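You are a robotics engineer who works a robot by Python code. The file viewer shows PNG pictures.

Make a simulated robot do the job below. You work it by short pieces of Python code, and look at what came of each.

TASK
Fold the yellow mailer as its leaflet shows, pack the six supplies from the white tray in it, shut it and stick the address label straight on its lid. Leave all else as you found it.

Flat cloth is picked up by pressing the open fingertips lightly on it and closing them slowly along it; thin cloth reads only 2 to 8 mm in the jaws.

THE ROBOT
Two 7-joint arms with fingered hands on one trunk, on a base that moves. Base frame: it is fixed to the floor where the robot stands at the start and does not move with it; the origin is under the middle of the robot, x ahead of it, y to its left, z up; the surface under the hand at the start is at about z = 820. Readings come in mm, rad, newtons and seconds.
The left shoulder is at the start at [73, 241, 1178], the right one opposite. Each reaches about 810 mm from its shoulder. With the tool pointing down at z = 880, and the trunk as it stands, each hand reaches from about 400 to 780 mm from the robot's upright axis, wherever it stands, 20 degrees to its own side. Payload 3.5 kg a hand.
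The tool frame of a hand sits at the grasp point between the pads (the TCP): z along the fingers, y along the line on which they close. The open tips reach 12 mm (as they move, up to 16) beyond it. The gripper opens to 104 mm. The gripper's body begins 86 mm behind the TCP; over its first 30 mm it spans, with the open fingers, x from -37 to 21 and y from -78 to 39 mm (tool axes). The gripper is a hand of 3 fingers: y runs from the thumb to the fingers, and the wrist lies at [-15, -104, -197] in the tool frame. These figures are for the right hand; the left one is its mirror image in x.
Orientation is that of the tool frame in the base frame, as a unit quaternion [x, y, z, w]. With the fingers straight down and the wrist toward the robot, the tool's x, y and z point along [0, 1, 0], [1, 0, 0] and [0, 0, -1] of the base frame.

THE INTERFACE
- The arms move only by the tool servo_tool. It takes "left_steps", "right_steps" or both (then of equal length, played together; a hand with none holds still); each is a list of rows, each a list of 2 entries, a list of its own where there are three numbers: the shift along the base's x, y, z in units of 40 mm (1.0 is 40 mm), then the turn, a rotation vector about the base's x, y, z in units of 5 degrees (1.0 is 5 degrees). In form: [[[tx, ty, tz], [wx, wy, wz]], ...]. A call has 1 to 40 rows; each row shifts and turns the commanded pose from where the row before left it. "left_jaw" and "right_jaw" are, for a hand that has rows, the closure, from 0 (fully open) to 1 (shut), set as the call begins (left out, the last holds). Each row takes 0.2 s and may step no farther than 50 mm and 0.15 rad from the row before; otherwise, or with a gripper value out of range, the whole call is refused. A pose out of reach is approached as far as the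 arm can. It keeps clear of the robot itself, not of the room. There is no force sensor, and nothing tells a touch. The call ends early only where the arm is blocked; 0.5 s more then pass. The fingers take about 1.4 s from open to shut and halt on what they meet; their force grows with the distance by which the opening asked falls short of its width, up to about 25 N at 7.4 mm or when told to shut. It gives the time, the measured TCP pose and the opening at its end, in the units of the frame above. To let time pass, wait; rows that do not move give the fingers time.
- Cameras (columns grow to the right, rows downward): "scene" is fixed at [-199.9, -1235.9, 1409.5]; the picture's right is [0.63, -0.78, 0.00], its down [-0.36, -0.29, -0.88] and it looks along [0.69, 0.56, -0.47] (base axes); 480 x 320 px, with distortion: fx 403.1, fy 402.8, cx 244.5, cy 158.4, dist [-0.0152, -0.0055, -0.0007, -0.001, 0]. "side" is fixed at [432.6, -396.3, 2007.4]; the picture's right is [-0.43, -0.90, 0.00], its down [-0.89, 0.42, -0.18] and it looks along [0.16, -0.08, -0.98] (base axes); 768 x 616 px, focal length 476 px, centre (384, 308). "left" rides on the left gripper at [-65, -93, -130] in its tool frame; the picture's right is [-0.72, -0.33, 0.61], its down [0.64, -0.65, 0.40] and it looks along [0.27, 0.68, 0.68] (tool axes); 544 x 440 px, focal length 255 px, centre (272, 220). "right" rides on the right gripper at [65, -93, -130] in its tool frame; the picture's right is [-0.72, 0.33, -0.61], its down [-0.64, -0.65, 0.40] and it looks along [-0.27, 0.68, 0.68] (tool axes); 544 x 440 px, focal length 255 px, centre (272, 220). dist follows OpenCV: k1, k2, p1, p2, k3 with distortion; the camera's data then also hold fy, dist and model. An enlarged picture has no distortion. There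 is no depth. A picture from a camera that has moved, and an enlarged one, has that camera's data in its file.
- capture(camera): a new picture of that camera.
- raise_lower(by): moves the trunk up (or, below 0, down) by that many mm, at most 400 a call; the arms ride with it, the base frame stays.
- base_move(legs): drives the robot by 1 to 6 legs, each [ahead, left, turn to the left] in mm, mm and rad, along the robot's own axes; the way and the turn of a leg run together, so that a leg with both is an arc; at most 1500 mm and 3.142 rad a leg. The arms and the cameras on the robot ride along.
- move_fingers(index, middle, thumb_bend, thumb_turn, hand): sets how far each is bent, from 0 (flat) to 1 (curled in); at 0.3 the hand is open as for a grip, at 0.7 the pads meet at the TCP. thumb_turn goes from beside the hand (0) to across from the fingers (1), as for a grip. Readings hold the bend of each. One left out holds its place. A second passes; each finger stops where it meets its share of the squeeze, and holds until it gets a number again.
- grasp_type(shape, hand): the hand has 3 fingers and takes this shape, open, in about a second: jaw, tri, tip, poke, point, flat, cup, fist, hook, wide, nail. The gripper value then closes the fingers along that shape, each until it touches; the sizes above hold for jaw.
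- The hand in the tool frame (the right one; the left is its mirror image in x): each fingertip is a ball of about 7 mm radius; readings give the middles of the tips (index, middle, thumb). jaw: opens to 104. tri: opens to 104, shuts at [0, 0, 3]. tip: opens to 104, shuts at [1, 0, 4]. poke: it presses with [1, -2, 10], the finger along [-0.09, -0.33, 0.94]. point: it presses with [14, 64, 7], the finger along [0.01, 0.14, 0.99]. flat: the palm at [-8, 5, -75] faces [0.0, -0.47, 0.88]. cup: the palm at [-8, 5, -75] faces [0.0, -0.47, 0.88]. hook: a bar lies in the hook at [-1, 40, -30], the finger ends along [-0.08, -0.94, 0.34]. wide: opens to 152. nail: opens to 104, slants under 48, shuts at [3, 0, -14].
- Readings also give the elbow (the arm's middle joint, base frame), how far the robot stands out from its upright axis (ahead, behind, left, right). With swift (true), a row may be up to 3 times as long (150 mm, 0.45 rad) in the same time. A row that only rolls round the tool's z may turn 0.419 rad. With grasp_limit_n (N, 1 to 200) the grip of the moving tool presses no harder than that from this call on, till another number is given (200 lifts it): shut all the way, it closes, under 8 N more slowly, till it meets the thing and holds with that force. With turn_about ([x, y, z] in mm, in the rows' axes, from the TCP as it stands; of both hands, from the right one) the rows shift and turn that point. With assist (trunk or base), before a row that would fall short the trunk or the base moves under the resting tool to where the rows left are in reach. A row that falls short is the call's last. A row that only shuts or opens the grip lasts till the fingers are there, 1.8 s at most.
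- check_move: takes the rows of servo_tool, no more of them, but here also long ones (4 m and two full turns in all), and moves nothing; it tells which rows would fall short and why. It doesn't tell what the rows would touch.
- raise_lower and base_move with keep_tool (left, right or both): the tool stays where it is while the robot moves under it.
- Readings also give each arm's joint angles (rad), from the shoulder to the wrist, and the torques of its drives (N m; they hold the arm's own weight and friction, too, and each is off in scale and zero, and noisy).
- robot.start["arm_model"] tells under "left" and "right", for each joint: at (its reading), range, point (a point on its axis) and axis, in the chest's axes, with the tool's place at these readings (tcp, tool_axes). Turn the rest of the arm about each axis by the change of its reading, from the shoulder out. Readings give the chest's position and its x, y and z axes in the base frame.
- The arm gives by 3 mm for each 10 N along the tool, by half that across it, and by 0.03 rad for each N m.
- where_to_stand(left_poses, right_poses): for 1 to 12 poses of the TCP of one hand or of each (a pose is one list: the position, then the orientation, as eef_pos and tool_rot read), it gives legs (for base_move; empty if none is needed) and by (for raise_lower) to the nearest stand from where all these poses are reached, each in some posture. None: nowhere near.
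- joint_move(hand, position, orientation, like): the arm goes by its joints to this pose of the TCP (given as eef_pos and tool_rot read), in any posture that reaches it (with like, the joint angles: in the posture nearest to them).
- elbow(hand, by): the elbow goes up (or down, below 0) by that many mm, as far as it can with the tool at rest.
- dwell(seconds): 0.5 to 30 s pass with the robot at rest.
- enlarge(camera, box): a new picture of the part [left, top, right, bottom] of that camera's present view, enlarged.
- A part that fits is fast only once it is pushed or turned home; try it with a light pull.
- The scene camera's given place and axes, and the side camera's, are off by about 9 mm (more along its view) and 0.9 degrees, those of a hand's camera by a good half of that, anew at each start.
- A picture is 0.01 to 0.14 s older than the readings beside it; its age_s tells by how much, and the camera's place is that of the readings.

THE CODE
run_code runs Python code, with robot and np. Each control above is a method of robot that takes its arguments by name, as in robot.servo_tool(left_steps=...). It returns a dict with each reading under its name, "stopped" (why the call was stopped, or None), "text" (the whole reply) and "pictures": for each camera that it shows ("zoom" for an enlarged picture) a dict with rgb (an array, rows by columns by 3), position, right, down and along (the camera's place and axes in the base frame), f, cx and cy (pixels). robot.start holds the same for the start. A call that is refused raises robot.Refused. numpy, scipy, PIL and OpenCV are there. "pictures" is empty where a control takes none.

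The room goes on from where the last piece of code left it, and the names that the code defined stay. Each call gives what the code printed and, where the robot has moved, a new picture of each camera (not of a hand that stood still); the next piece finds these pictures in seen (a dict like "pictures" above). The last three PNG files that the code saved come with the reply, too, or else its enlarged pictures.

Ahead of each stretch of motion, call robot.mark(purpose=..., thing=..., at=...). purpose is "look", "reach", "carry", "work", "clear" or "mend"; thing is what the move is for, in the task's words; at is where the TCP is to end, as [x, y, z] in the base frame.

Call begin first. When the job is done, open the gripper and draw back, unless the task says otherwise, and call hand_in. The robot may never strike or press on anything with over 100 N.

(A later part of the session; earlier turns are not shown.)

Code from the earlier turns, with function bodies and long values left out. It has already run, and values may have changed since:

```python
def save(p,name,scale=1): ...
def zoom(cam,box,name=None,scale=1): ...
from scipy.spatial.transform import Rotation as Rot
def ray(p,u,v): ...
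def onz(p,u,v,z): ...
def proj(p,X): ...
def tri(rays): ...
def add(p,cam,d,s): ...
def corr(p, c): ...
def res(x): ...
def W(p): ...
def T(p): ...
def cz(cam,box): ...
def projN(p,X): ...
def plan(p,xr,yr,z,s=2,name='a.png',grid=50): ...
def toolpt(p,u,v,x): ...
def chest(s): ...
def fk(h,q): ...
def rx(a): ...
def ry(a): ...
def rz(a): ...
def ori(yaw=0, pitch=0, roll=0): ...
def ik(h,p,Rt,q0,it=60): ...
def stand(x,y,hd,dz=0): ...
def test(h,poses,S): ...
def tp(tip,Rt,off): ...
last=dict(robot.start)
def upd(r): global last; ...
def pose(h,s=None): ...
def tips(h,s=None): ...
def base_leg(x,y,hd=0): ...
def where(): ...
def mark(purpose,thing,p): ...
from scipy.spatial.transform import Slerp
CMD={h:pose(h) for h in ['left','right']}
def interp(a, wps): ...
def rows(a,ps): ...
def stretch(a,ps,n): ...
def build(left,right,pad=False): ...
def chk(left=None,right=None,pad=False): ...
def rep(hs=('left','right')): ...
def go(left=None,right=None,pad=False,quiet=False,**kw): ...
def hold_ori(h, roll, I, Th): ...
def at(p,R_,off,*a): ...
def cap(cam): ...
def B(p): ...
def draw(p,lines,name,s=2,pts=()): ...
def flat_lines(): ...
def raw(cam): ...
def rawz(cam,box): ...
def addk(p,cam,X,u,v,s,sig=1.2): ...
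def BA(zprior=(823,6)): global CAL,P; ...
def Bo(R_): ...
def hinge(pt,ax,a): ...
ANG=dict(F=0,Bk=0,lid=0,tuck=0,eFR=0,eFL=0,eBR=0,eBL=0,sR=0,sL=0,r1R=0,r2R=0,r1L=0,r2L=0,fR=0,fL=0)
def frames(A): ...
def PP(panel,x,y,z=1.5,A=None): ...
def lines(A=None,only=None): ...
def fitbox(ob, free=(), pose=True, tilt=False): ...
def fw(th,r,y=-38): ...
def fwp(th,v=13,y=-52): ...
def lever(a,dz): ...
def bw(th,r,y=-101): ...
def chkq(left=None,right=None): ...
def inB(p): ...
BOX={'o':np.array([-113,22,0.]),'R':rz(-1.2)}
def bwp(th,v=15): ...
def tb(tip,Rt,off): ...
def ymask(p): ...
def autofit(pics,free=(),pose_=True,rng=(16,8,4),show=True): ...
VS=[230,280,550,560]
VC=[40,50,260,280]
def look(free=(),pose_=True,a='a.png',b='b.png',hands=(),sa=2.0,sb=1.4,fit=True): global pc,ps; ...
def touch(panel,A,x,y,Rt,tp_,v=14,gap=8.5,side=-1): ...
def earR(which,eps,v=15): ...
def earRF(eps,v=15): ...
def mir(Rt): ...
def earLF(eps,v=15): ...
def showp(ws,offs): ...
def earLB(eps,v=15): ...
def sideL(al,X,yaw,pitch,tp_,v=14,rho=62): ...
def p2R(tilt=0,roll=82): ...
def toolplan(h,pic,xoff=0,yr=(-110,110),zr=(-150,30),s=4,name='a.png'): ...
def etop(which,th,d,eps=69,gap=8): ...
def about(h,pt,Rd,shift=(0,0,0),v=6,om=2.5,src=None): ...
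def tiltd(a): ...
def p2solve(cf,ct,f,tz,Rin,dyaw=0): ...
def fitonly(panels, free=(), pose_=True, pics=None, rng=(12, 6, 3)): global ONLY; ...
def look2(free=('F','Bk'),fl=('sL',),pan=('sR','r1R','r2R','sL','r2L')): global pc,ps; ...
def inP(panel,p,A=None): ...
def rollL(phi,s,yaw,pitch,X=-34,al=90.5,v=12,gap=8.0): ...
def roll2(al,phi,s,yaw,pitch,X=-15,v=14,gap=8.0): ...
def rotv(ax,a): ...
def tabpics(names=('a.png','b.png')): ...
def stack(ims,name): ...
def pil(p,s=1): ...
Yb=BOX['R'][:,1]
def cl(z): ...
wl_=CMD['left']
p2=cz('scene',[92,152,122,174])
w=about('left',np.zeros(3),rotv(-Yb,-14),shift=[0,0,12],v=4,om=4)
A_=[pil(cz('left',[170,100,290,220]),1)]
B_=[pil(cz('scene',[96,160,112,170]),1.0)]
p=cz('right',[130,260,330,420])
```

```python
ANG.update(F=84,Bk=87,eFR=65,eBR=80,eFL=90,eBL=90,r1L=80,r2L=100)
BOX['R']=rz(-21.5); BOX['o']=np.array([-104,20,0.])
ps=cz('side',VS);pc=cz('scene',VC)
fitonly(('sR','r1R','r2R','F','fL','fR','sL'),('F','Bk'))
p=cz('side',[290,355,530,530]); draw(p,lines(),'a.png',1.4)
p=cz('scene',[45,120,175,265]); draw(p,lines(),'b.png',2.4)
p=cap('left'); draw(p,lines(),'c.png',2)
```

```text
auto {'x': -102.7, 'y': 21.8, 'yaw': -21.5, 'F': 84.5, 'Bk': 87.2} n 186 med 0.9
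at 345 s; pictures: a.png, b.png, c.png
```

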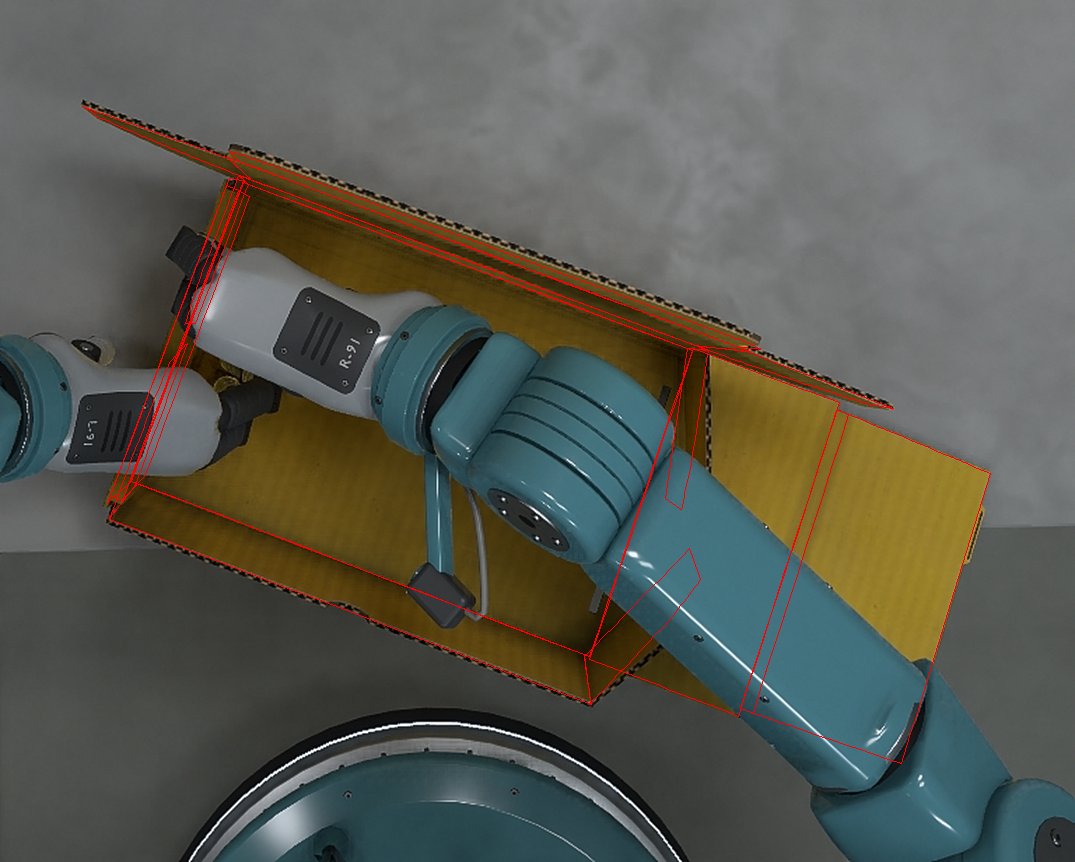

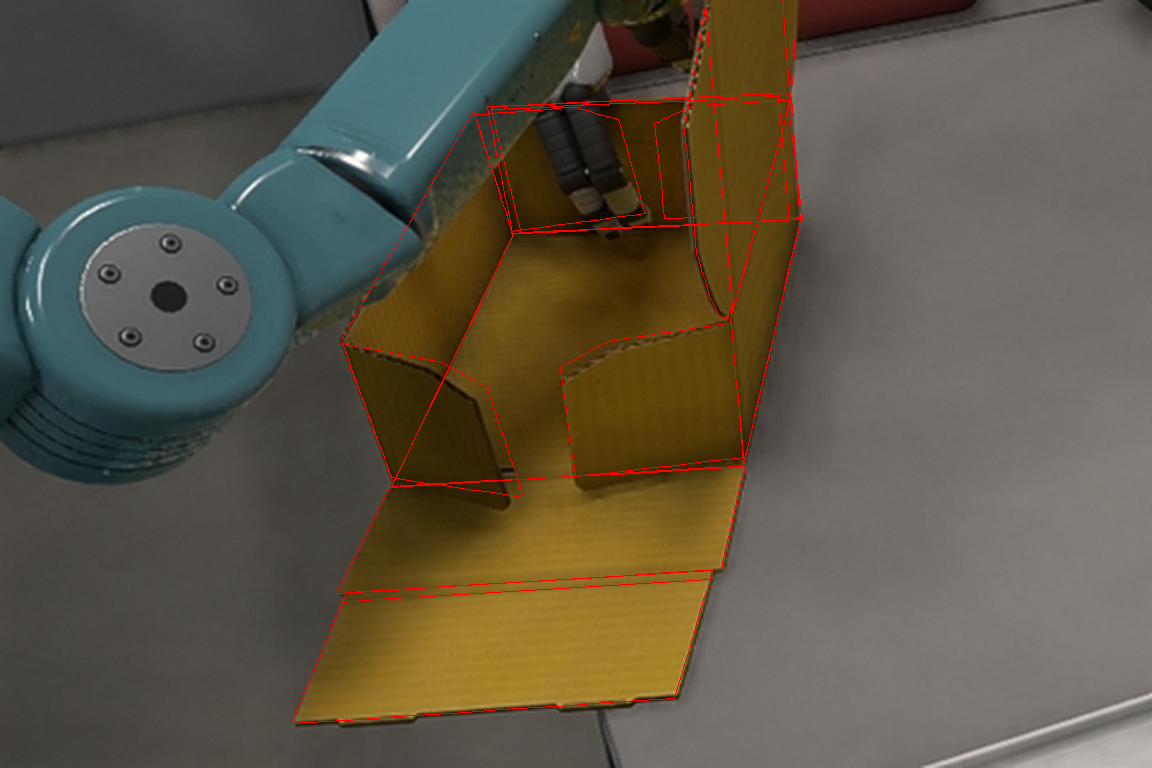

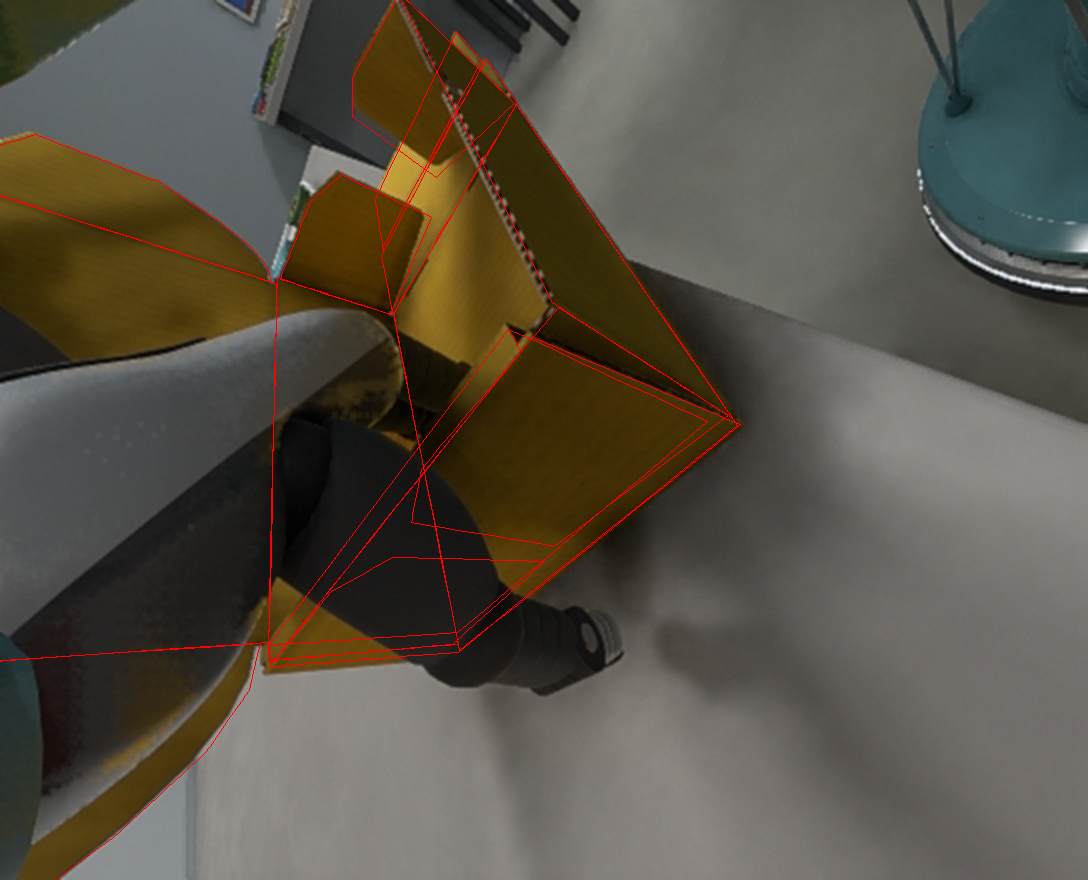

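```python
ANG.update(eFR=56,eBR=70)
Xb=BOX['R'][:,0]; Yb=BOX['R'][:,1]
RJ=[np.array(x,float) for x in ([6.4,32,4],[-11,32,3.5],[-11,44,-6],[-11,53,-33],[-11,33,-80])]
RThJ=np.array([0,-32,3.]); WRr=np.array([-15,-104,-197.]); WRl=np.array([15,-104,-197.])
def rollR(al,phi,s,yaw,pitch,X=-15,v=18,gap=8.0):
    M=frames(dict(ANG,sR=al,r1R=phi/2,r2R=phi/2))['r2R']; c=B((M@[X,-220-s,1.5,1])[:3]); n=-BOX['R']@M[:3,2]; Rt=Bo(ori(yaw,pitch))
    w=np.array([Rt@t for t in RJ]); p=c-w[:2].mean(0)
    Mi=np.linalg.inv(M); sj=np.array([-(Mi@np.r_[inB(p+x),1])[1]-220 for x in w]); dn=(p+w-c)@n
    dn=dn+np.maximum(sj-84,0)*.6
    p=p+n*(gap-dn.min()); return (p,Rt,v)
Ru=Bo(ori(62,78))
under=rollR(0,0,26,62,78,X=-35,gap=17)
pr,Rr=CMD['right']
wr=[(B([10,20,150]),Bo(ori(76,28)),35),(B([-60,-190,140]),Bo(ori(68,45)),42),(B([-140,-310,20]),Bo(ori(62,66)),42),(under[0]+Bo(np.array([-100,-35,-6.])),Ru,40),(under[0],Ru,30)]
showp(wr,[RJ[1],RJ[3],RThJ,WRr])
print([T(W(w[0]+w[1]@RJ[1])).round(0) for w in wr])
lift=[rollR(0,0,26,62,78,X=-35),rollR(20,0,30,66,70,X=-32),rollR(42,0,35,74,57,X=-25),rollR(64,0,40,82,43,X=-18),rollR(86,0,44,88,27,X=-15)]
showp(lift,[RJ[1],RJ[3],RThJ,WRr])
chk(right=wr); chk(right=wr+lift)
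# left hand over the right ears
LCM=np.array([11,54,-15.]); LCT=np.array([0,-43,-15.])
def etopR(which,d,eps,gap): 
    return (PP('eBR',84+80-.0625*d,-127-d,A=dict(ANG,eBR=eps)) if which=='B' else PP('eFR',-84-80+.0625*d,-127-d,A=dict(ANG,eFR=eps)))+[0,0,gap]
def barsL(pb,pf,cm,ct,roll=-62):
    R_=Bo(ori(0,0,roll)); d=R_@(cm-ct); t=pb-pf
    ax=np.cross(d/np.linalg.norm(d),t/np.linalg.norm(t)); R_=Rot.from_rotvec(ax).as_matrix()@R_
    print('span',np.linalg.norm(d).round(1),np.linalg.norm(t).round(1)); return ((pb+pf)/2-R_@(cm+ct)/2,R_)
land=barsL(etopR('B',43,70,7.9),etopR('F',50,56,9.5),LCM,LCT)
pl,Rl=CMD['left']; Rm=Slerp([0,1],Rot.from_matrix([Rl,land[1]]))
wl=[(pl+[0,0,45],Rl,22),(B([-14,118,125]),Rm(.1).as_matrix(),30),(B([-8,0,140]),Rm(.7).as_matrix(),35),(land[0]+[0,0,16],land[1],30)]
showp(wl,[np.array([11,37,4.]),np.array([0,-37,3.]),WRl])
chk(left=wl)
```

```text
[[28.0, 46.0, 162.0], [28.0, 48.0, 204.0], [4.0, -6.0, 132.0], [-20.0, -162.0, 275.0]]
[[-40.0, -171.0, 160.0], [-45.0, -181.0, 201.0], [-68.0, -209.0, 115.0], [-126.0, -393.0, 206.0]]
[[-123.0, -301.0, 48.0], [-134.0, -323.0, 82.0], [-145.0, -319.0, -10.0], [-231.0, -513.0, 5.0]]
[[-127.0, -285.0, -50.0], [-142.0, -313.0, -21.0], [-144.0, -292.0, -112.0], [-229.0, -485.0, -141.0]]
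[[-27.0, -250.0, -44.0], [-42.0, -278.0, -15.0], [-44.0, -257.0, -106.0], [-129.0, -450.0, -135.0]]
[array([-60.,  55., 162.]), array([-203., -122.,  160.]), array([-327., -213.,   48.]), array([-326., -197.,  -50.]), array([-220., -201.,  -44.])]
[[-27.0, -250.0, -35.0], [-42.0, -278.0, -6.0], [-44.0, -257.0, -97.0], [-129.0, -450.0, -126.0]]
[[-24.0, -256.0, 16.0], [-35.0, -281.0, 48.0], [-43.0, -272.0, -44.0], [-116.0, -473.0, -44.0]]
[[-17.0, -240.0, 69.0], [-22.0, -259.0, 106.0], [-37.0, -271.0, 15.0], [-80.0, -474.0, 64.0]]
[[-9.0, -203.0, 111.0], [-11.0, -213.0, 152.0], [-27.0, -248.0, 68.0], [-38.0, -438.0, 165.0]]
[[-6.0, -155.0, 134.0], [-6.0, -153.0, 176.0], [-19.0, -212.0, 105.0], [-10.0, -367.0, 251.0]]
21 rows: every row is in reach
36 rows: every row is in reach
span 97.6 98.5
[[-4.0, 99.0, 71.0], [-25.0, 170.0, 75.0], [-64.0, 218.0, 277.0]]
[[7.0, 85.0, 124.0], [-23.0, 154.0, 121.0], [-54.0, 221.0, 319.0]]
[[30.0, -8.0, 140.0], [-42.0, 11.0, 128.0], [-86.0, 176.0, 253.0]]
[[32.0, -160.0, 94.0], [-42.0, -170.0, 99.0], [-129.0, 6.0, 177.0]]
20 rows: every row is in reach
at 345 s; pictures: scene, side
```

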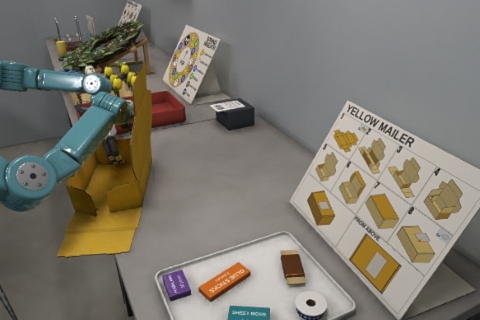

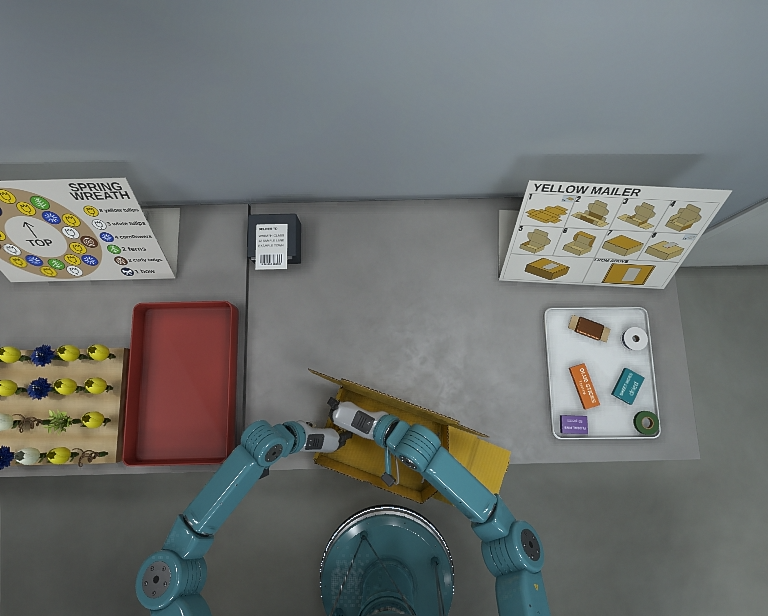

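```python
np.set_printoptions(precision=2,suppress=True)
print('VS',VS,'VC',VC)
print('wr'); showp(wr,list(RJ)+[RThJ]); print([w[2:] for w in wr])
print('lift'); showp(lift,list(RJ)+[RThJ]); print([w[2:] for w in lift])
print('wl'); showp(wl,[LCM,LCT]); print([w[2:] for w in wl])
print('land'); showp(land if isinstance(land,list) else [land],[LCM,LCT])
print(RJ,RThJ,LCM,LCT)
rep()
ps=cz('side',VS);pc=cz('scene',VC)
draw(ps,lines(),'a.png',1.2); draw(pc,lines(),'b.png',1.2)
pil(cap('scene')).resize((960,640)).save('c.png')
```

```text
VS [230, 280, 550, 560] VC [40, 50, 260, 280]
wr
[[11.0, 51.0, 161.0], [28.0, 46.0, 162.0], [29.0, 52.0, 176.0], [28.0, 48.0, 204.0], [19.0, 9.0, 236.0], [4.0, -6.0, 132.0]]
[[-56.0, -164.0, 160.0], [-40.0, -171.0, 160.0], [-40.0, -169.0, 175.0], [-45.0, -181.0, 201.0], [-62.0, -225.0, 220.0], [-68.0, -209.0, 115.0]]
[[-138.0, -292.0, 48.0], [-123.0, -301.0, 48.0], [-124.0, -304.0, 63.0], [-134.0, -323.0, 82.0], [-158.0, -368.0, 83.0], [-145.0, -319.0, -10.0]]
[[-143.0, -277.0, -50.0], [-127.0, -285.0, -50.0], [-131.0, -291.0, -36.0], [-142.0, -313.0, -21.0], [-166.0, -357.0, -31.0], [-144.0, -292.0, -112.0]]
[[-43.0, -242.0, -44.0], [-27.0, -250.0, -44.0], [-31.0, -256.0, -30.0], [-42.0, -278.0, -15.0], [-66.0, -322.0, -25.0], [-44.0, -257.0, -106.0]]
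[(35,), (42,), (42,), (40,), (30,)]
lift
[[-43.0, -242.0, -35.0], [-27.0, -250.0, -35.0], [-31.0, -256.0, -21.0], [-42.0, -278.0, -6.0], [-66.0, -322.0, -16.0], [-44.0, -257.0, -97.0]]
[[-40.0, -249.0, 15.0], [-24.0, -256.0, 16.0], [-26.0, -261.0, 30.0], [-35.0, -281.0, 48.0], [-56.0, -328.0, 45.0], [-43.0, -272.0, -44.0]]
[[-33.0, -235.0, 68.0], [-17.0, -240.0, 69.0], [-17.0, -242.0, 84.0], [-22.0, -259.0, 106.0], [-36.0, -307.0, 115.0], [-37.0, -271.0, 15.0]]
[[-27.0, -201.0, 111.0], [-9.0, -203.0, 111.0], [-9.0, -201.0, 126.0], [-11.0, -213.0, 152.0], [-17.0, -259.0, 173.0], [-27.0, -248.0, 68.0]]
[[-24.0, -154.0, 133.0], [-6.0, -155.0, 134.0], [-6.0, -149.0, 148.0], [-6.0, -153.0, 176.0], [-8.0, -192.0, 209.0], [-19.0, -212.0, 105.0]]
[(18,), (18,), (18,), (18,), (18,)]
wl
[[-6.0, 80.0, 89.0], [-30.0, 175.0, 93.0]]
[[9.0, 69.0, 143.0], [-27.0, 159.0, 139.0]]
[[46.0, -2.0, 158.0], [-46.0, 25.0, 141.0]]
[[47.0, -142.0, 105.0], [-50.0, -155.0, 108.0]]
[(22,), (30,), (35,), (30,)]
land
[[47.0, -142.0, 89.0], [-50.0, -155.0, 92.0]]
[array([ 6.4, 32. ,  4. ]), array([-11. ,  32. ,   3.5]), array([-11.,  44.,  -6.]), array([-11.,  53., -33.]), array([-11.,  33., -80.])] [  0. -32.   3.] [ 11.  54. -15.] [  0. -43. -15.]
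left tcp [-71.51 153.82  27.2 ] err [ 1.22  0.23 -3.2 ] rot [-1.13 -0.9  -0.22] w 55.8 elbow [-316.23  407.25  250.2 ] 
   tips [[-84.5, 121.6, 18.9], [-68.9, 117.5, 24.4], [-62.6, 188.2, 26.3]] q [1.271, 0.592, -1.26, 1.337, 1.686, -1.098, -1.339]
right tcp [-26.45 116.79 119.4 ] err [ 2.49 -0.3   2.83] rot [-0.79 -0.71  0.43] w 0.0 elbow [-300.86 -226.89  193.4 ] 
   tips [[-28.4, 125.2, 117.2], [-16.4, 112.8, 117.1], [-26.4, 115.2, 118.1]] q [1.08, 0.101, -0.84, 1.278, 1.068, -0.845, -0.386]
at 345 s; pictures: a.png, b.png, c.png
```

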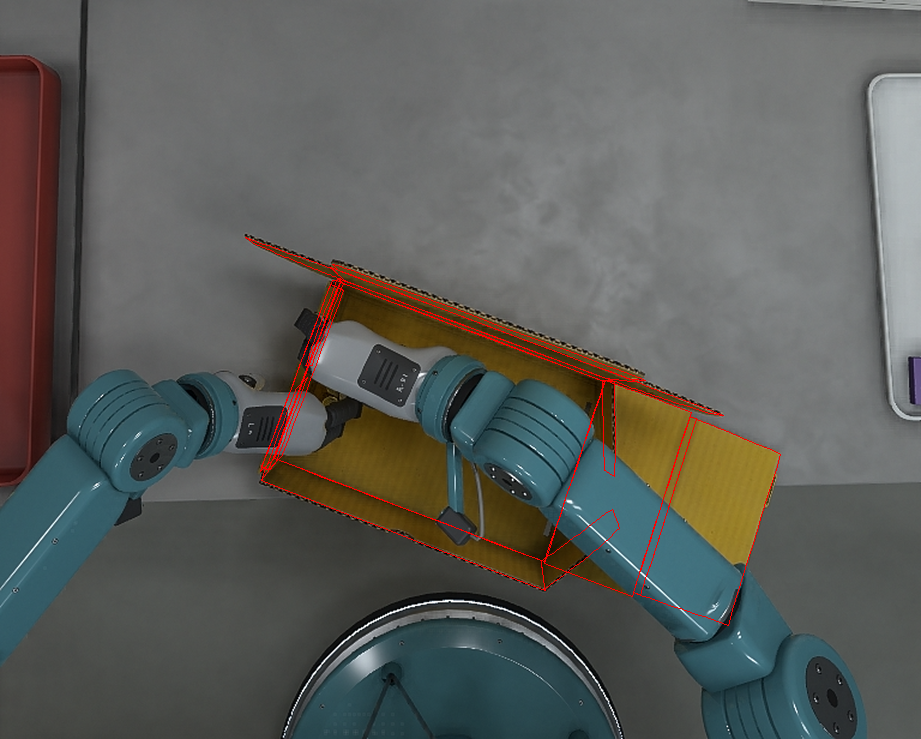

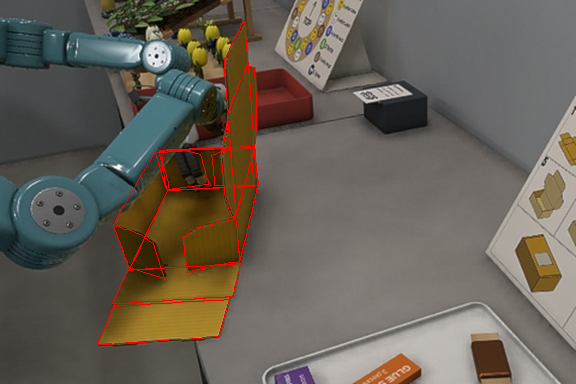

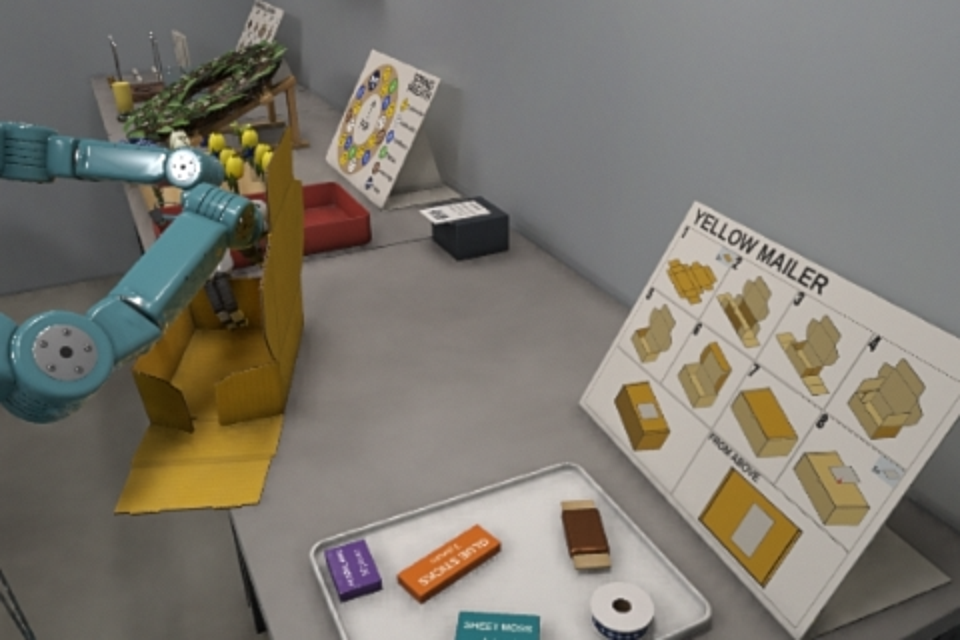

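```python
def seq(h,ws,delay=0,src=None):
    s=src or CMD[h]; v=[s[:2]]*delay+interp(s,ws); return [(p,R_,60,9) for p,R_ in v]
a=seq('right',wr); print(len(a)); b=seq('left',wl,7); print(len(b))
for i in range(max(len(a),len(b))):
    pa=a[min(i,len(a)-1)];pb=b[min(i,len(b)-1)]
    print(i,inB(pa[0]).round(0),inB(pb[0]).round(0))
chk(left=b,right=a,pad=True)
```

```text
21
27
0 [ 26.  84. 128.] [-20. 134.  30.]
1 [ 18.  52. 139.] [-20. 134.  30.]
2 [ 10.  20. 150.] [-20. 134.  30.]
3 [ -2. -15. 148.] [-20. 134.  30.]
4 [-13. -50. 147.] [-20. 134.  30.]
5 [-25. -85. 145.] [-20. 134.  30.]
6 [ -37. -120.  143.] [-20. 134.  30.]
7 [ -48. -155.  142.] [-20. 134.  45.]
8 [ -60. -190.  140.] [-20. 134.  60.]
9 [ -76. -214.  116.] [-20. 134.  75.]
10 [ -92. -238.   92.] [-17. 126. 100.]
11 [-108. -262.   68.] [-14. 118. 125.]
12 [-124. -286.   44.] [-13. 105. 127.]
13 [-140. -310.   20.] [-13.  92. 128.]
14 [-141. -303.  -13.] [-12.  79. 130.]
15 [-141. -296.  -47.] [-11.  66. 132.]
16 [-142. -289.  -80.] [-11.  52. 133.]
17 [-117. -280.  -79.] [-10.  39. 135.]
18 [ -92. -272.  -77.] [ -9.  26. 137.]
19 [ -67. -263.  -76.] [ -9.  13. 138.]
20 [ -42. -254.  -74.] [ -8.  -0. 140.]
21 [ -42. -254.  -74.] [ -8. -27. 134.]
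22 [ -42. -254.  -74.] [ -7. -55. 128.]
23 [ -42. -254.  -74.] [ -7. -82. 122.]
24 [ -42. -254.  -74.] [  -6. -110.  116.]
25 [ -42. -254.  -74.] [  -6. -137.  109.]
26 [ -42. -254.  -74.] [  -5. -165.  103.]
27 rows: every row is in reach
at 345 s; pictures: scene, side
```

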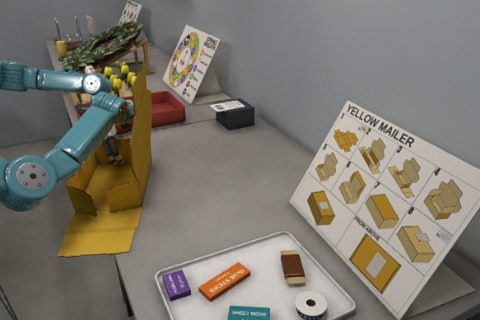

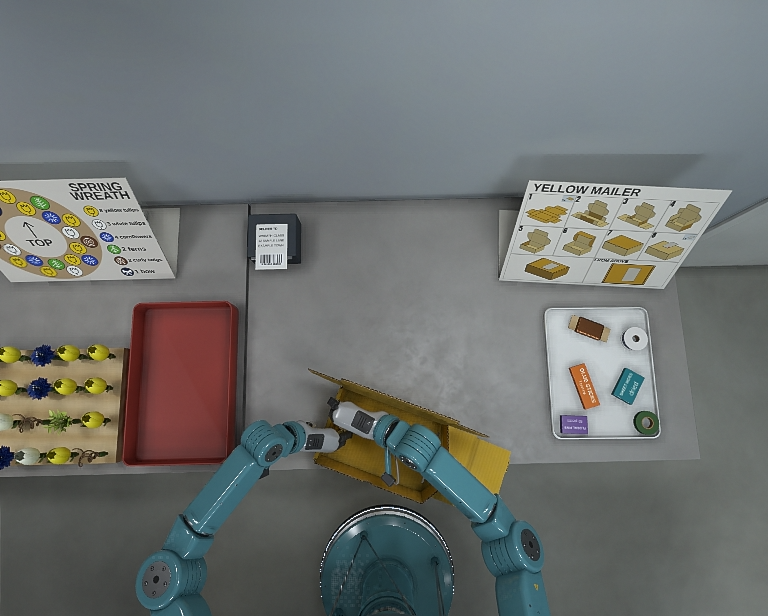

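```python
mark('reach','right side wall and right ears of the mailer',wr[-1][0])
r=go(left=b,right=a,pad=True,left_jaw=0.4,right_jaw=0.62)
print(last['left_fingertips'],last['right_fingertips'])
ps=cz('side',VS);pc=cz('scene',VC)
draw(ps,lines(),'a.png',1.2); draw(pc,lines(),'b.png',1.6)
```

```text
left tcp [-167.8  -132.14  104.5 ] err [ 0.32 -2.91  1.15] rot [ 0.99 -0.71  0.69] w 61.5 elbow [-343.81  320.33  146.9 ] 
   tips [[-133.7, -149.3, 110.7], [-129.6, -140.7, 95.6], [-206.2, -123.7, 99.6]] q [0.901, 0.281, -1.162, 1.719, 0.679, -0.548, 1.311]
right tcp [-232.92 -198.5   -69.6 ] err [2.   0.61 4.6 ] rot [-0.88 -0.3  -0.85] w 55.8 elbow [-555.73 -368.6    94.6 ] 
   tips [[-228.2, -186.3, -36.8], [-217.6, -199.0, -34.8], [-236.7, -201.8, -105.9]] q [0.056, 0.569, -0.6, 1.052, 0.187, 1.34, 0.302]
[[-6.3, 37.9, 4.3], [11.5, 38.3, 3.7], [0.3, -39.5, 3.2]] [[5.9, 34.6, 4.1], [-10.7, 36.3, 3.8], [0.4, -36.5, 2.9]]
at 352 s; pictures: scene, right, left, side, a.png, b.png
```

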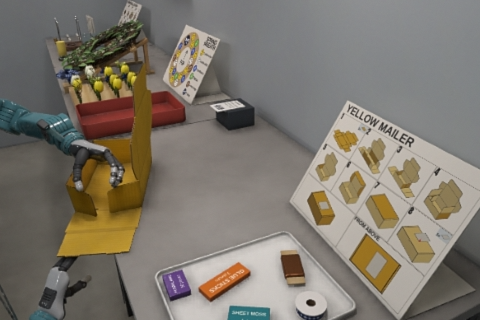

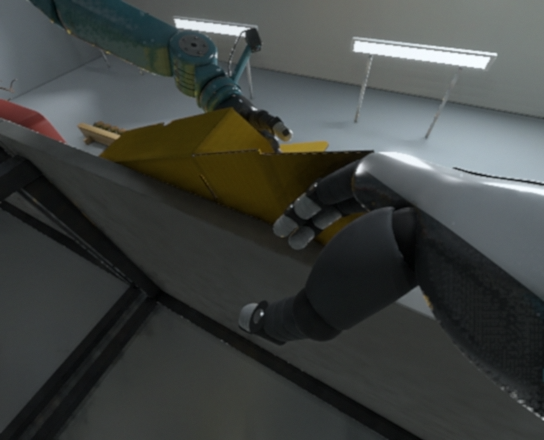

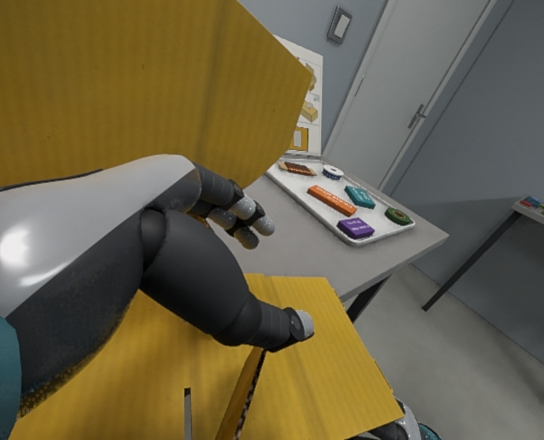

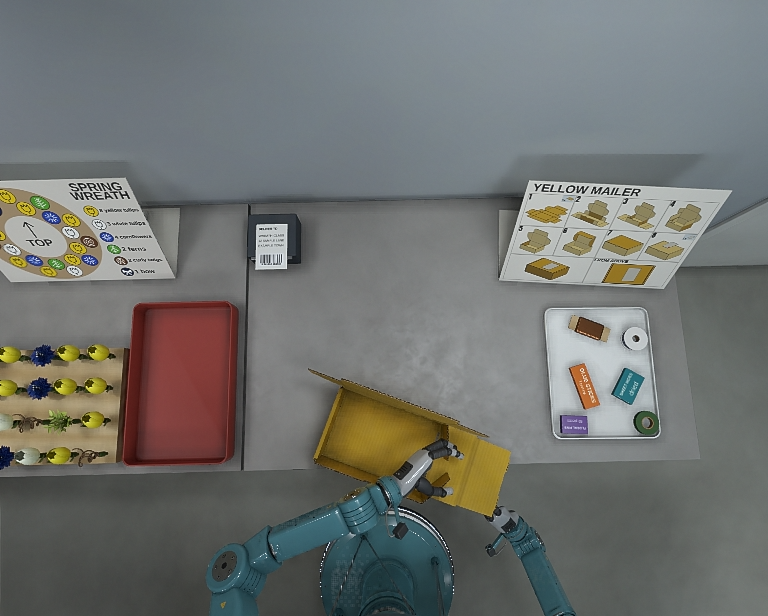

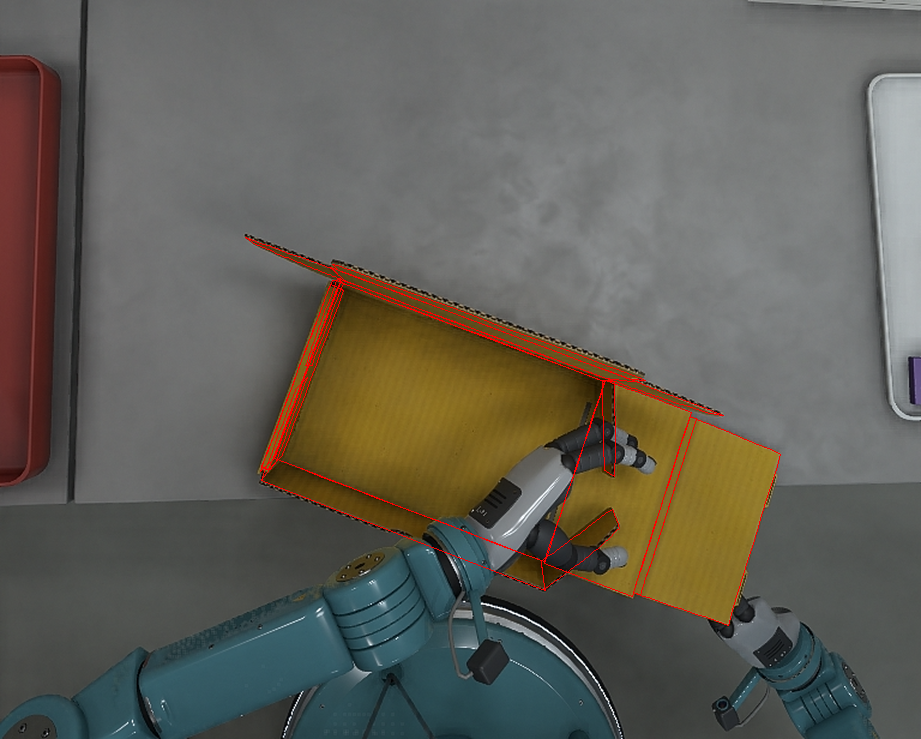

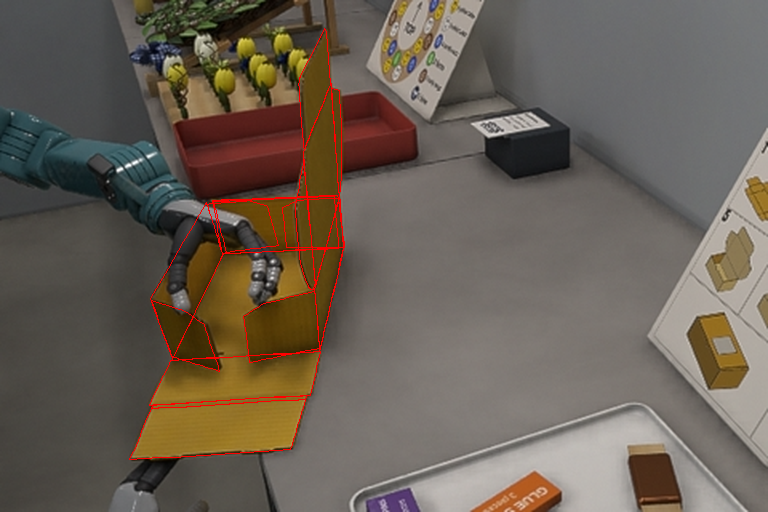

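```python
p1=cz('side',[390,420,500,520]); p2=cz('scene',[55,135,150,240])
p,R_=pose('left'); pts=[p+R_@LCM,p+R_@LCT]+list(tips('left'))
print([inB(x).round(1) for x in pts])
draw(p1,lines(),'a.png',1.2,pts); draw(p2,lines(),'b.png',1.4,pts)
pl=cap('left'); draw(pl,lines(),'c.png',2,pts)
for d in (20,30,35,40,50,56): print(d,inB(etopR('B',d,70,0)).round(1),inB(etopR('F',d,56,0)).round(1), inB(etopR('B',d,90,0)).round(1),inB(etopR('F',d,90,0)).round(1),inB(etopR('B',d,108,0)).round(1),inB(etopR('F',d,108,0)).round(1))
```

```text
[array([  48.1, -143.8,  106.5]), array([ -48.5, -158.1,  108.6]), array([  34. , -170.5,  110.7]), array([  34.7, -161.1,   95.6]), array([ -42.9, -173.3,   99.6])]
20 [  69.1 -133.8   81.1] [ -75.1 -138.2   81.5] [  67.9 -127.    81.1] [ -71.7 -127.    81.8] [  68.9 -120.8   81.1] [ -72.7 -120.8   81.7]
30 [  59.7 -137.3   80.9] [ -66.8 -143.8   81.7] [  57.9 -127.    81. ] [ -61.7 -127.    82.2] [  59.3 -117.7   80.9] [ -63.1 -117.7   82. ]
35 [  55.  -139.    80.8] [ -62.6 -146.6   81.7] [  52.9 -127.    80.9] [ -56.7 -127.    82.3] [  54.6 -116.2   80.8] [ -58.4 -116.2   82.2]
40 [  50.3 -140.7   80.7] [ -58.5 -149.4   81.8] [  47.8 -127.    80.9] [ -51.7 -127.    82.5] [  49.8 -114.6   80.8] [ -53.6 -114.6   82.3]
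50 [  40.8 -144.1   80.6] [ -50.1 -155.    82. ] [  37.8 -127.    80.7] [ -41.6 -127.    82.8] [  40.3 -111.5   80.6] [ -44.1 -111.5   82.6]
56 [  35.2 -146.2   80.5] [ -45.2 -158.3   82.1] [  31.8 -127.    80.7] [ -35.6 -127.    83. ] [  34.6 -109.7   80.5] [ -38.4 -109.7   82.8]
at 352 s; pictures: a.png, b.png, c.png
```

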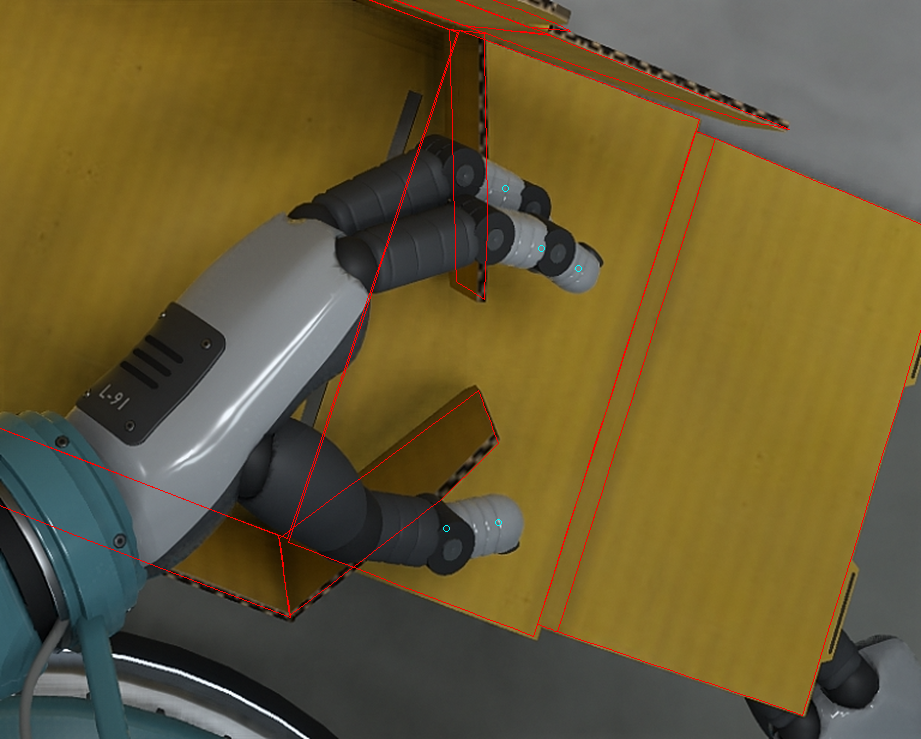

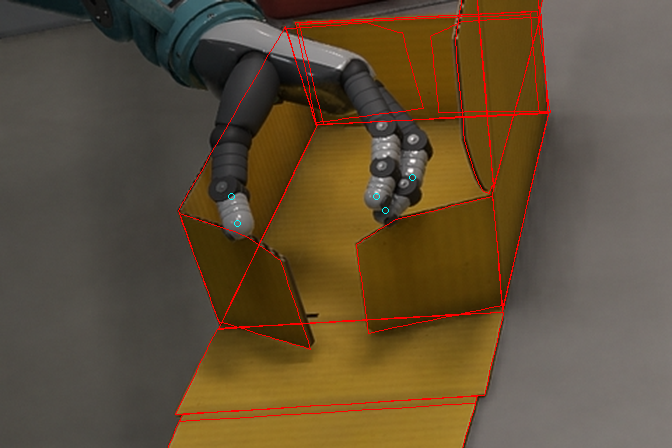

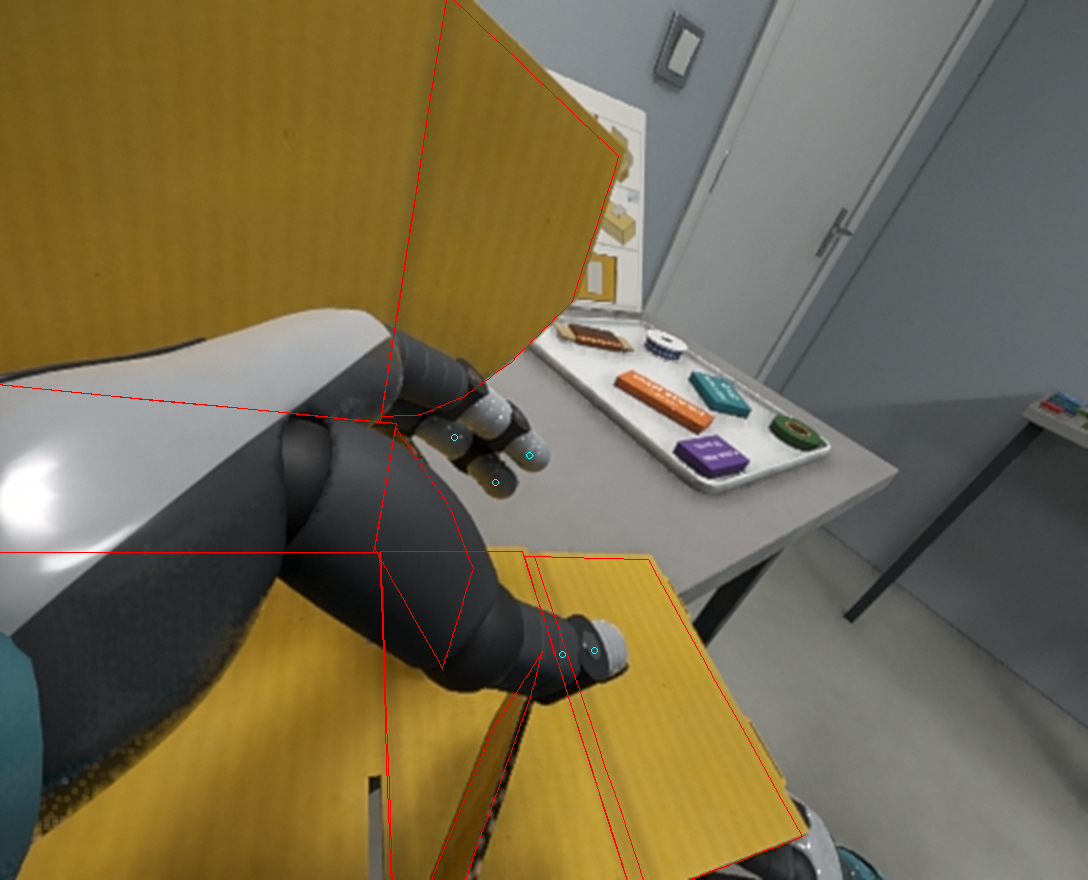

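```python
L0=land[0] if isinstance(land,list) else land
err=np.array([0.3,-2,1.0])
l0=(L0[0]-err,L0[1],8)
mark('work','right ears of the mailer',l0[0])
r=go(left=[l0])
p,R_=pose('left'); print([inB(x).round(1) for x in [p+R_@LCM,p+R_@LCT]+list(tips('left'))])
cm2=np.array([11,40.5,-14.]); ct2=np.array([0,-31.,-14.])
for e in (90,108):
    q=barsL(etopR('B',46,e,8.2),etopR('F',52,e,9.8),np.array([11,45,-14.]),np.array([0,-36,-14.])); showp([q],[cm2,ct2])
p1=cz('side',[390,420,500,520]); p2=cz('scene',[55,135,150,240])
draw(p1,lines(),'a.png',1.0); draw(p2,lines(),'b.png',1.4)
```

```text
left tcp [-168.18 -128.91   87.1 ] err [ 0.24 -1.68  0.75] rot [ 0.79 -0.95  0.61] w 61.6 elbow [-353.17  321.55  143.6 ] 
   tips [[-134.1, -146.0, 93.5], [-130.0, -138.0, 78.9], [-206.6, -120.4, 82.1]] q [0.88, 0.288, -1.18, 1.689, 0.681, -0.496, 1.281]
[array([  46.6, -141. ,   89.3]), array([ -50. , -155.2,   91. ]), array([  32.4, -167.7,   93.5]), array([  33.3, -158.6,   78.9]), array([ -44.4, -170.4,   82.1])]
span 81.7 81.6
[[37.0, -127.0, 89.0], [-35.0, -127.0, 93.0]]
span 81.7 86.3
[[37.0, -112.0, 89.0], [-35.0, -111.0, 93.0]]
at 353 s; pictures: scene, left, side, a.png, b.png
```

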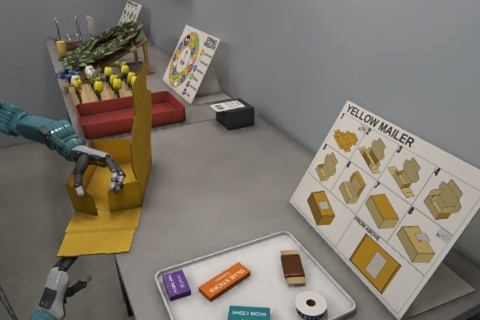

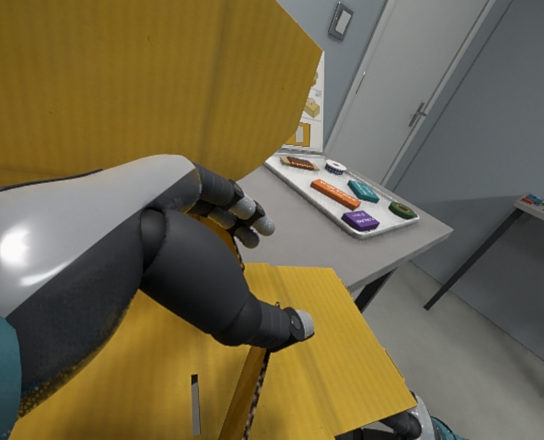

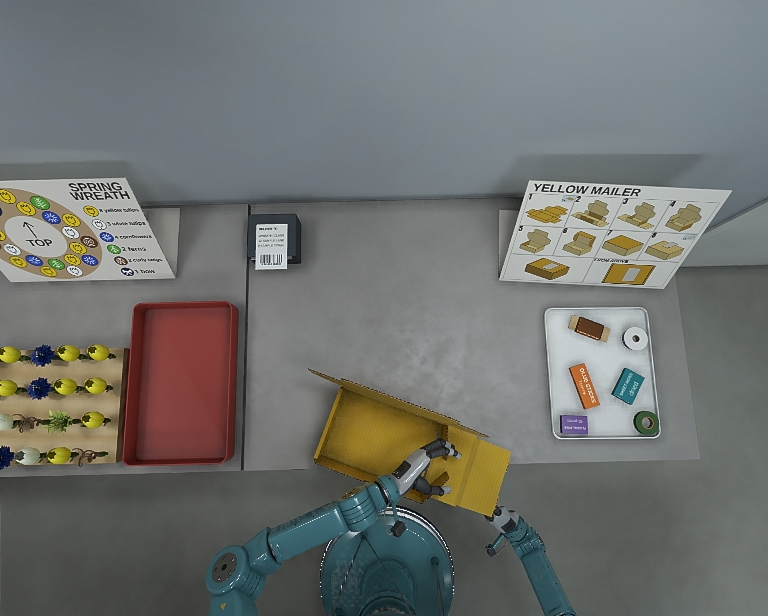

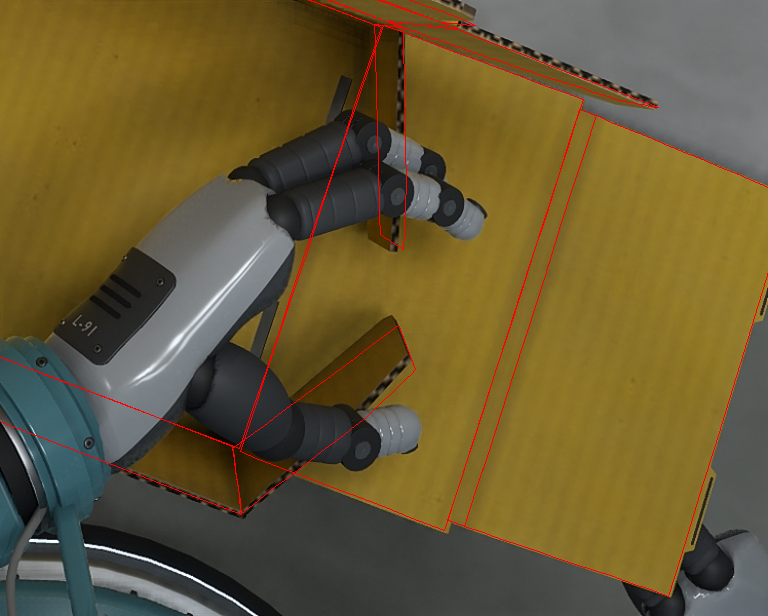

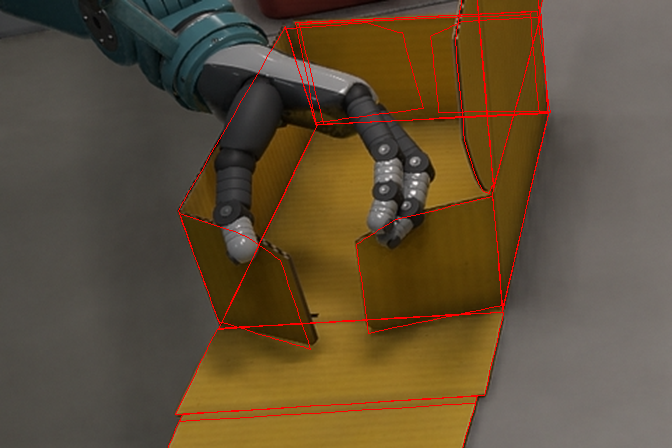

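```python
cm2=np.array([11,45.5,-14.]); ct2=np.array([0,-35.5,-14.])
ws=[]
for eb,ef,v in ((80,73,7),(90,90,8),(107,107,8)):
    q=barsL(etopR('B',45,eb,7.8),etopR('F',51,ef,8.5),cm2,ct2); ws.append((q[0]-[0,-1,.7],q[1],v))
showp(ws,[cm2,ct2])
if chk(left=ws):
    mark('work','right ears of the mailer',ws[-1][0])
    r=go(left=ws,left_jaw=0.55)
    p,R_=pose('left'); print([inB(x).round(1) for x in [p+R_@cm2,p+R_@ct2]+list(tips('left'))])
p1=cz('side',[370,400,500,520]); p2=cz('scene',[55,135,150,240])
A=dict(ANG,eFR=107,eBR=107)
draw(p1,lines(A),'a.png',1.0); draw(p2,lines(A),'b.png',1.4)
```

```text
span 81.7 86.7
span 81.7 83.5
span 81.7 87.7
[[41.0, -134.0, 88.0], [-41.0, -141.0, 90.0]]
[[42.0, -126.0, 88.0], [-40.0, -126.0, 91.0]]
[[41.0, -113.0, 88.0], [-40.0, -111.0, 90.0]]
6 rows: every row is in reach
left tcp [-155.56  -95.66   84.8 ] err [-1.33 -1.78 -2.18] rot [ 0.8  -1.12  0.57] w 45.9 elbow [-303.12  357.61  222.7 ] 
   tips [[-132.2, -113.6, 90.9], [-124.2, -108.9, 76.0], [-184.1, -84.4, 79.9]] q [1.234, 0.41, -1.573, 1.559, 1.682, -0.162, 0.583]
[array([  40.7, -114.6,   86.6]), array([ -41. , -113.8,   88. ]), array([  22.3, -136.8,   90.9]), array([  28. , -129.5,   76. ]), array([ -36.7, -128.7,   79.9])]
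at 355 s; pictures: scene, left, side, a.png, b.png
```

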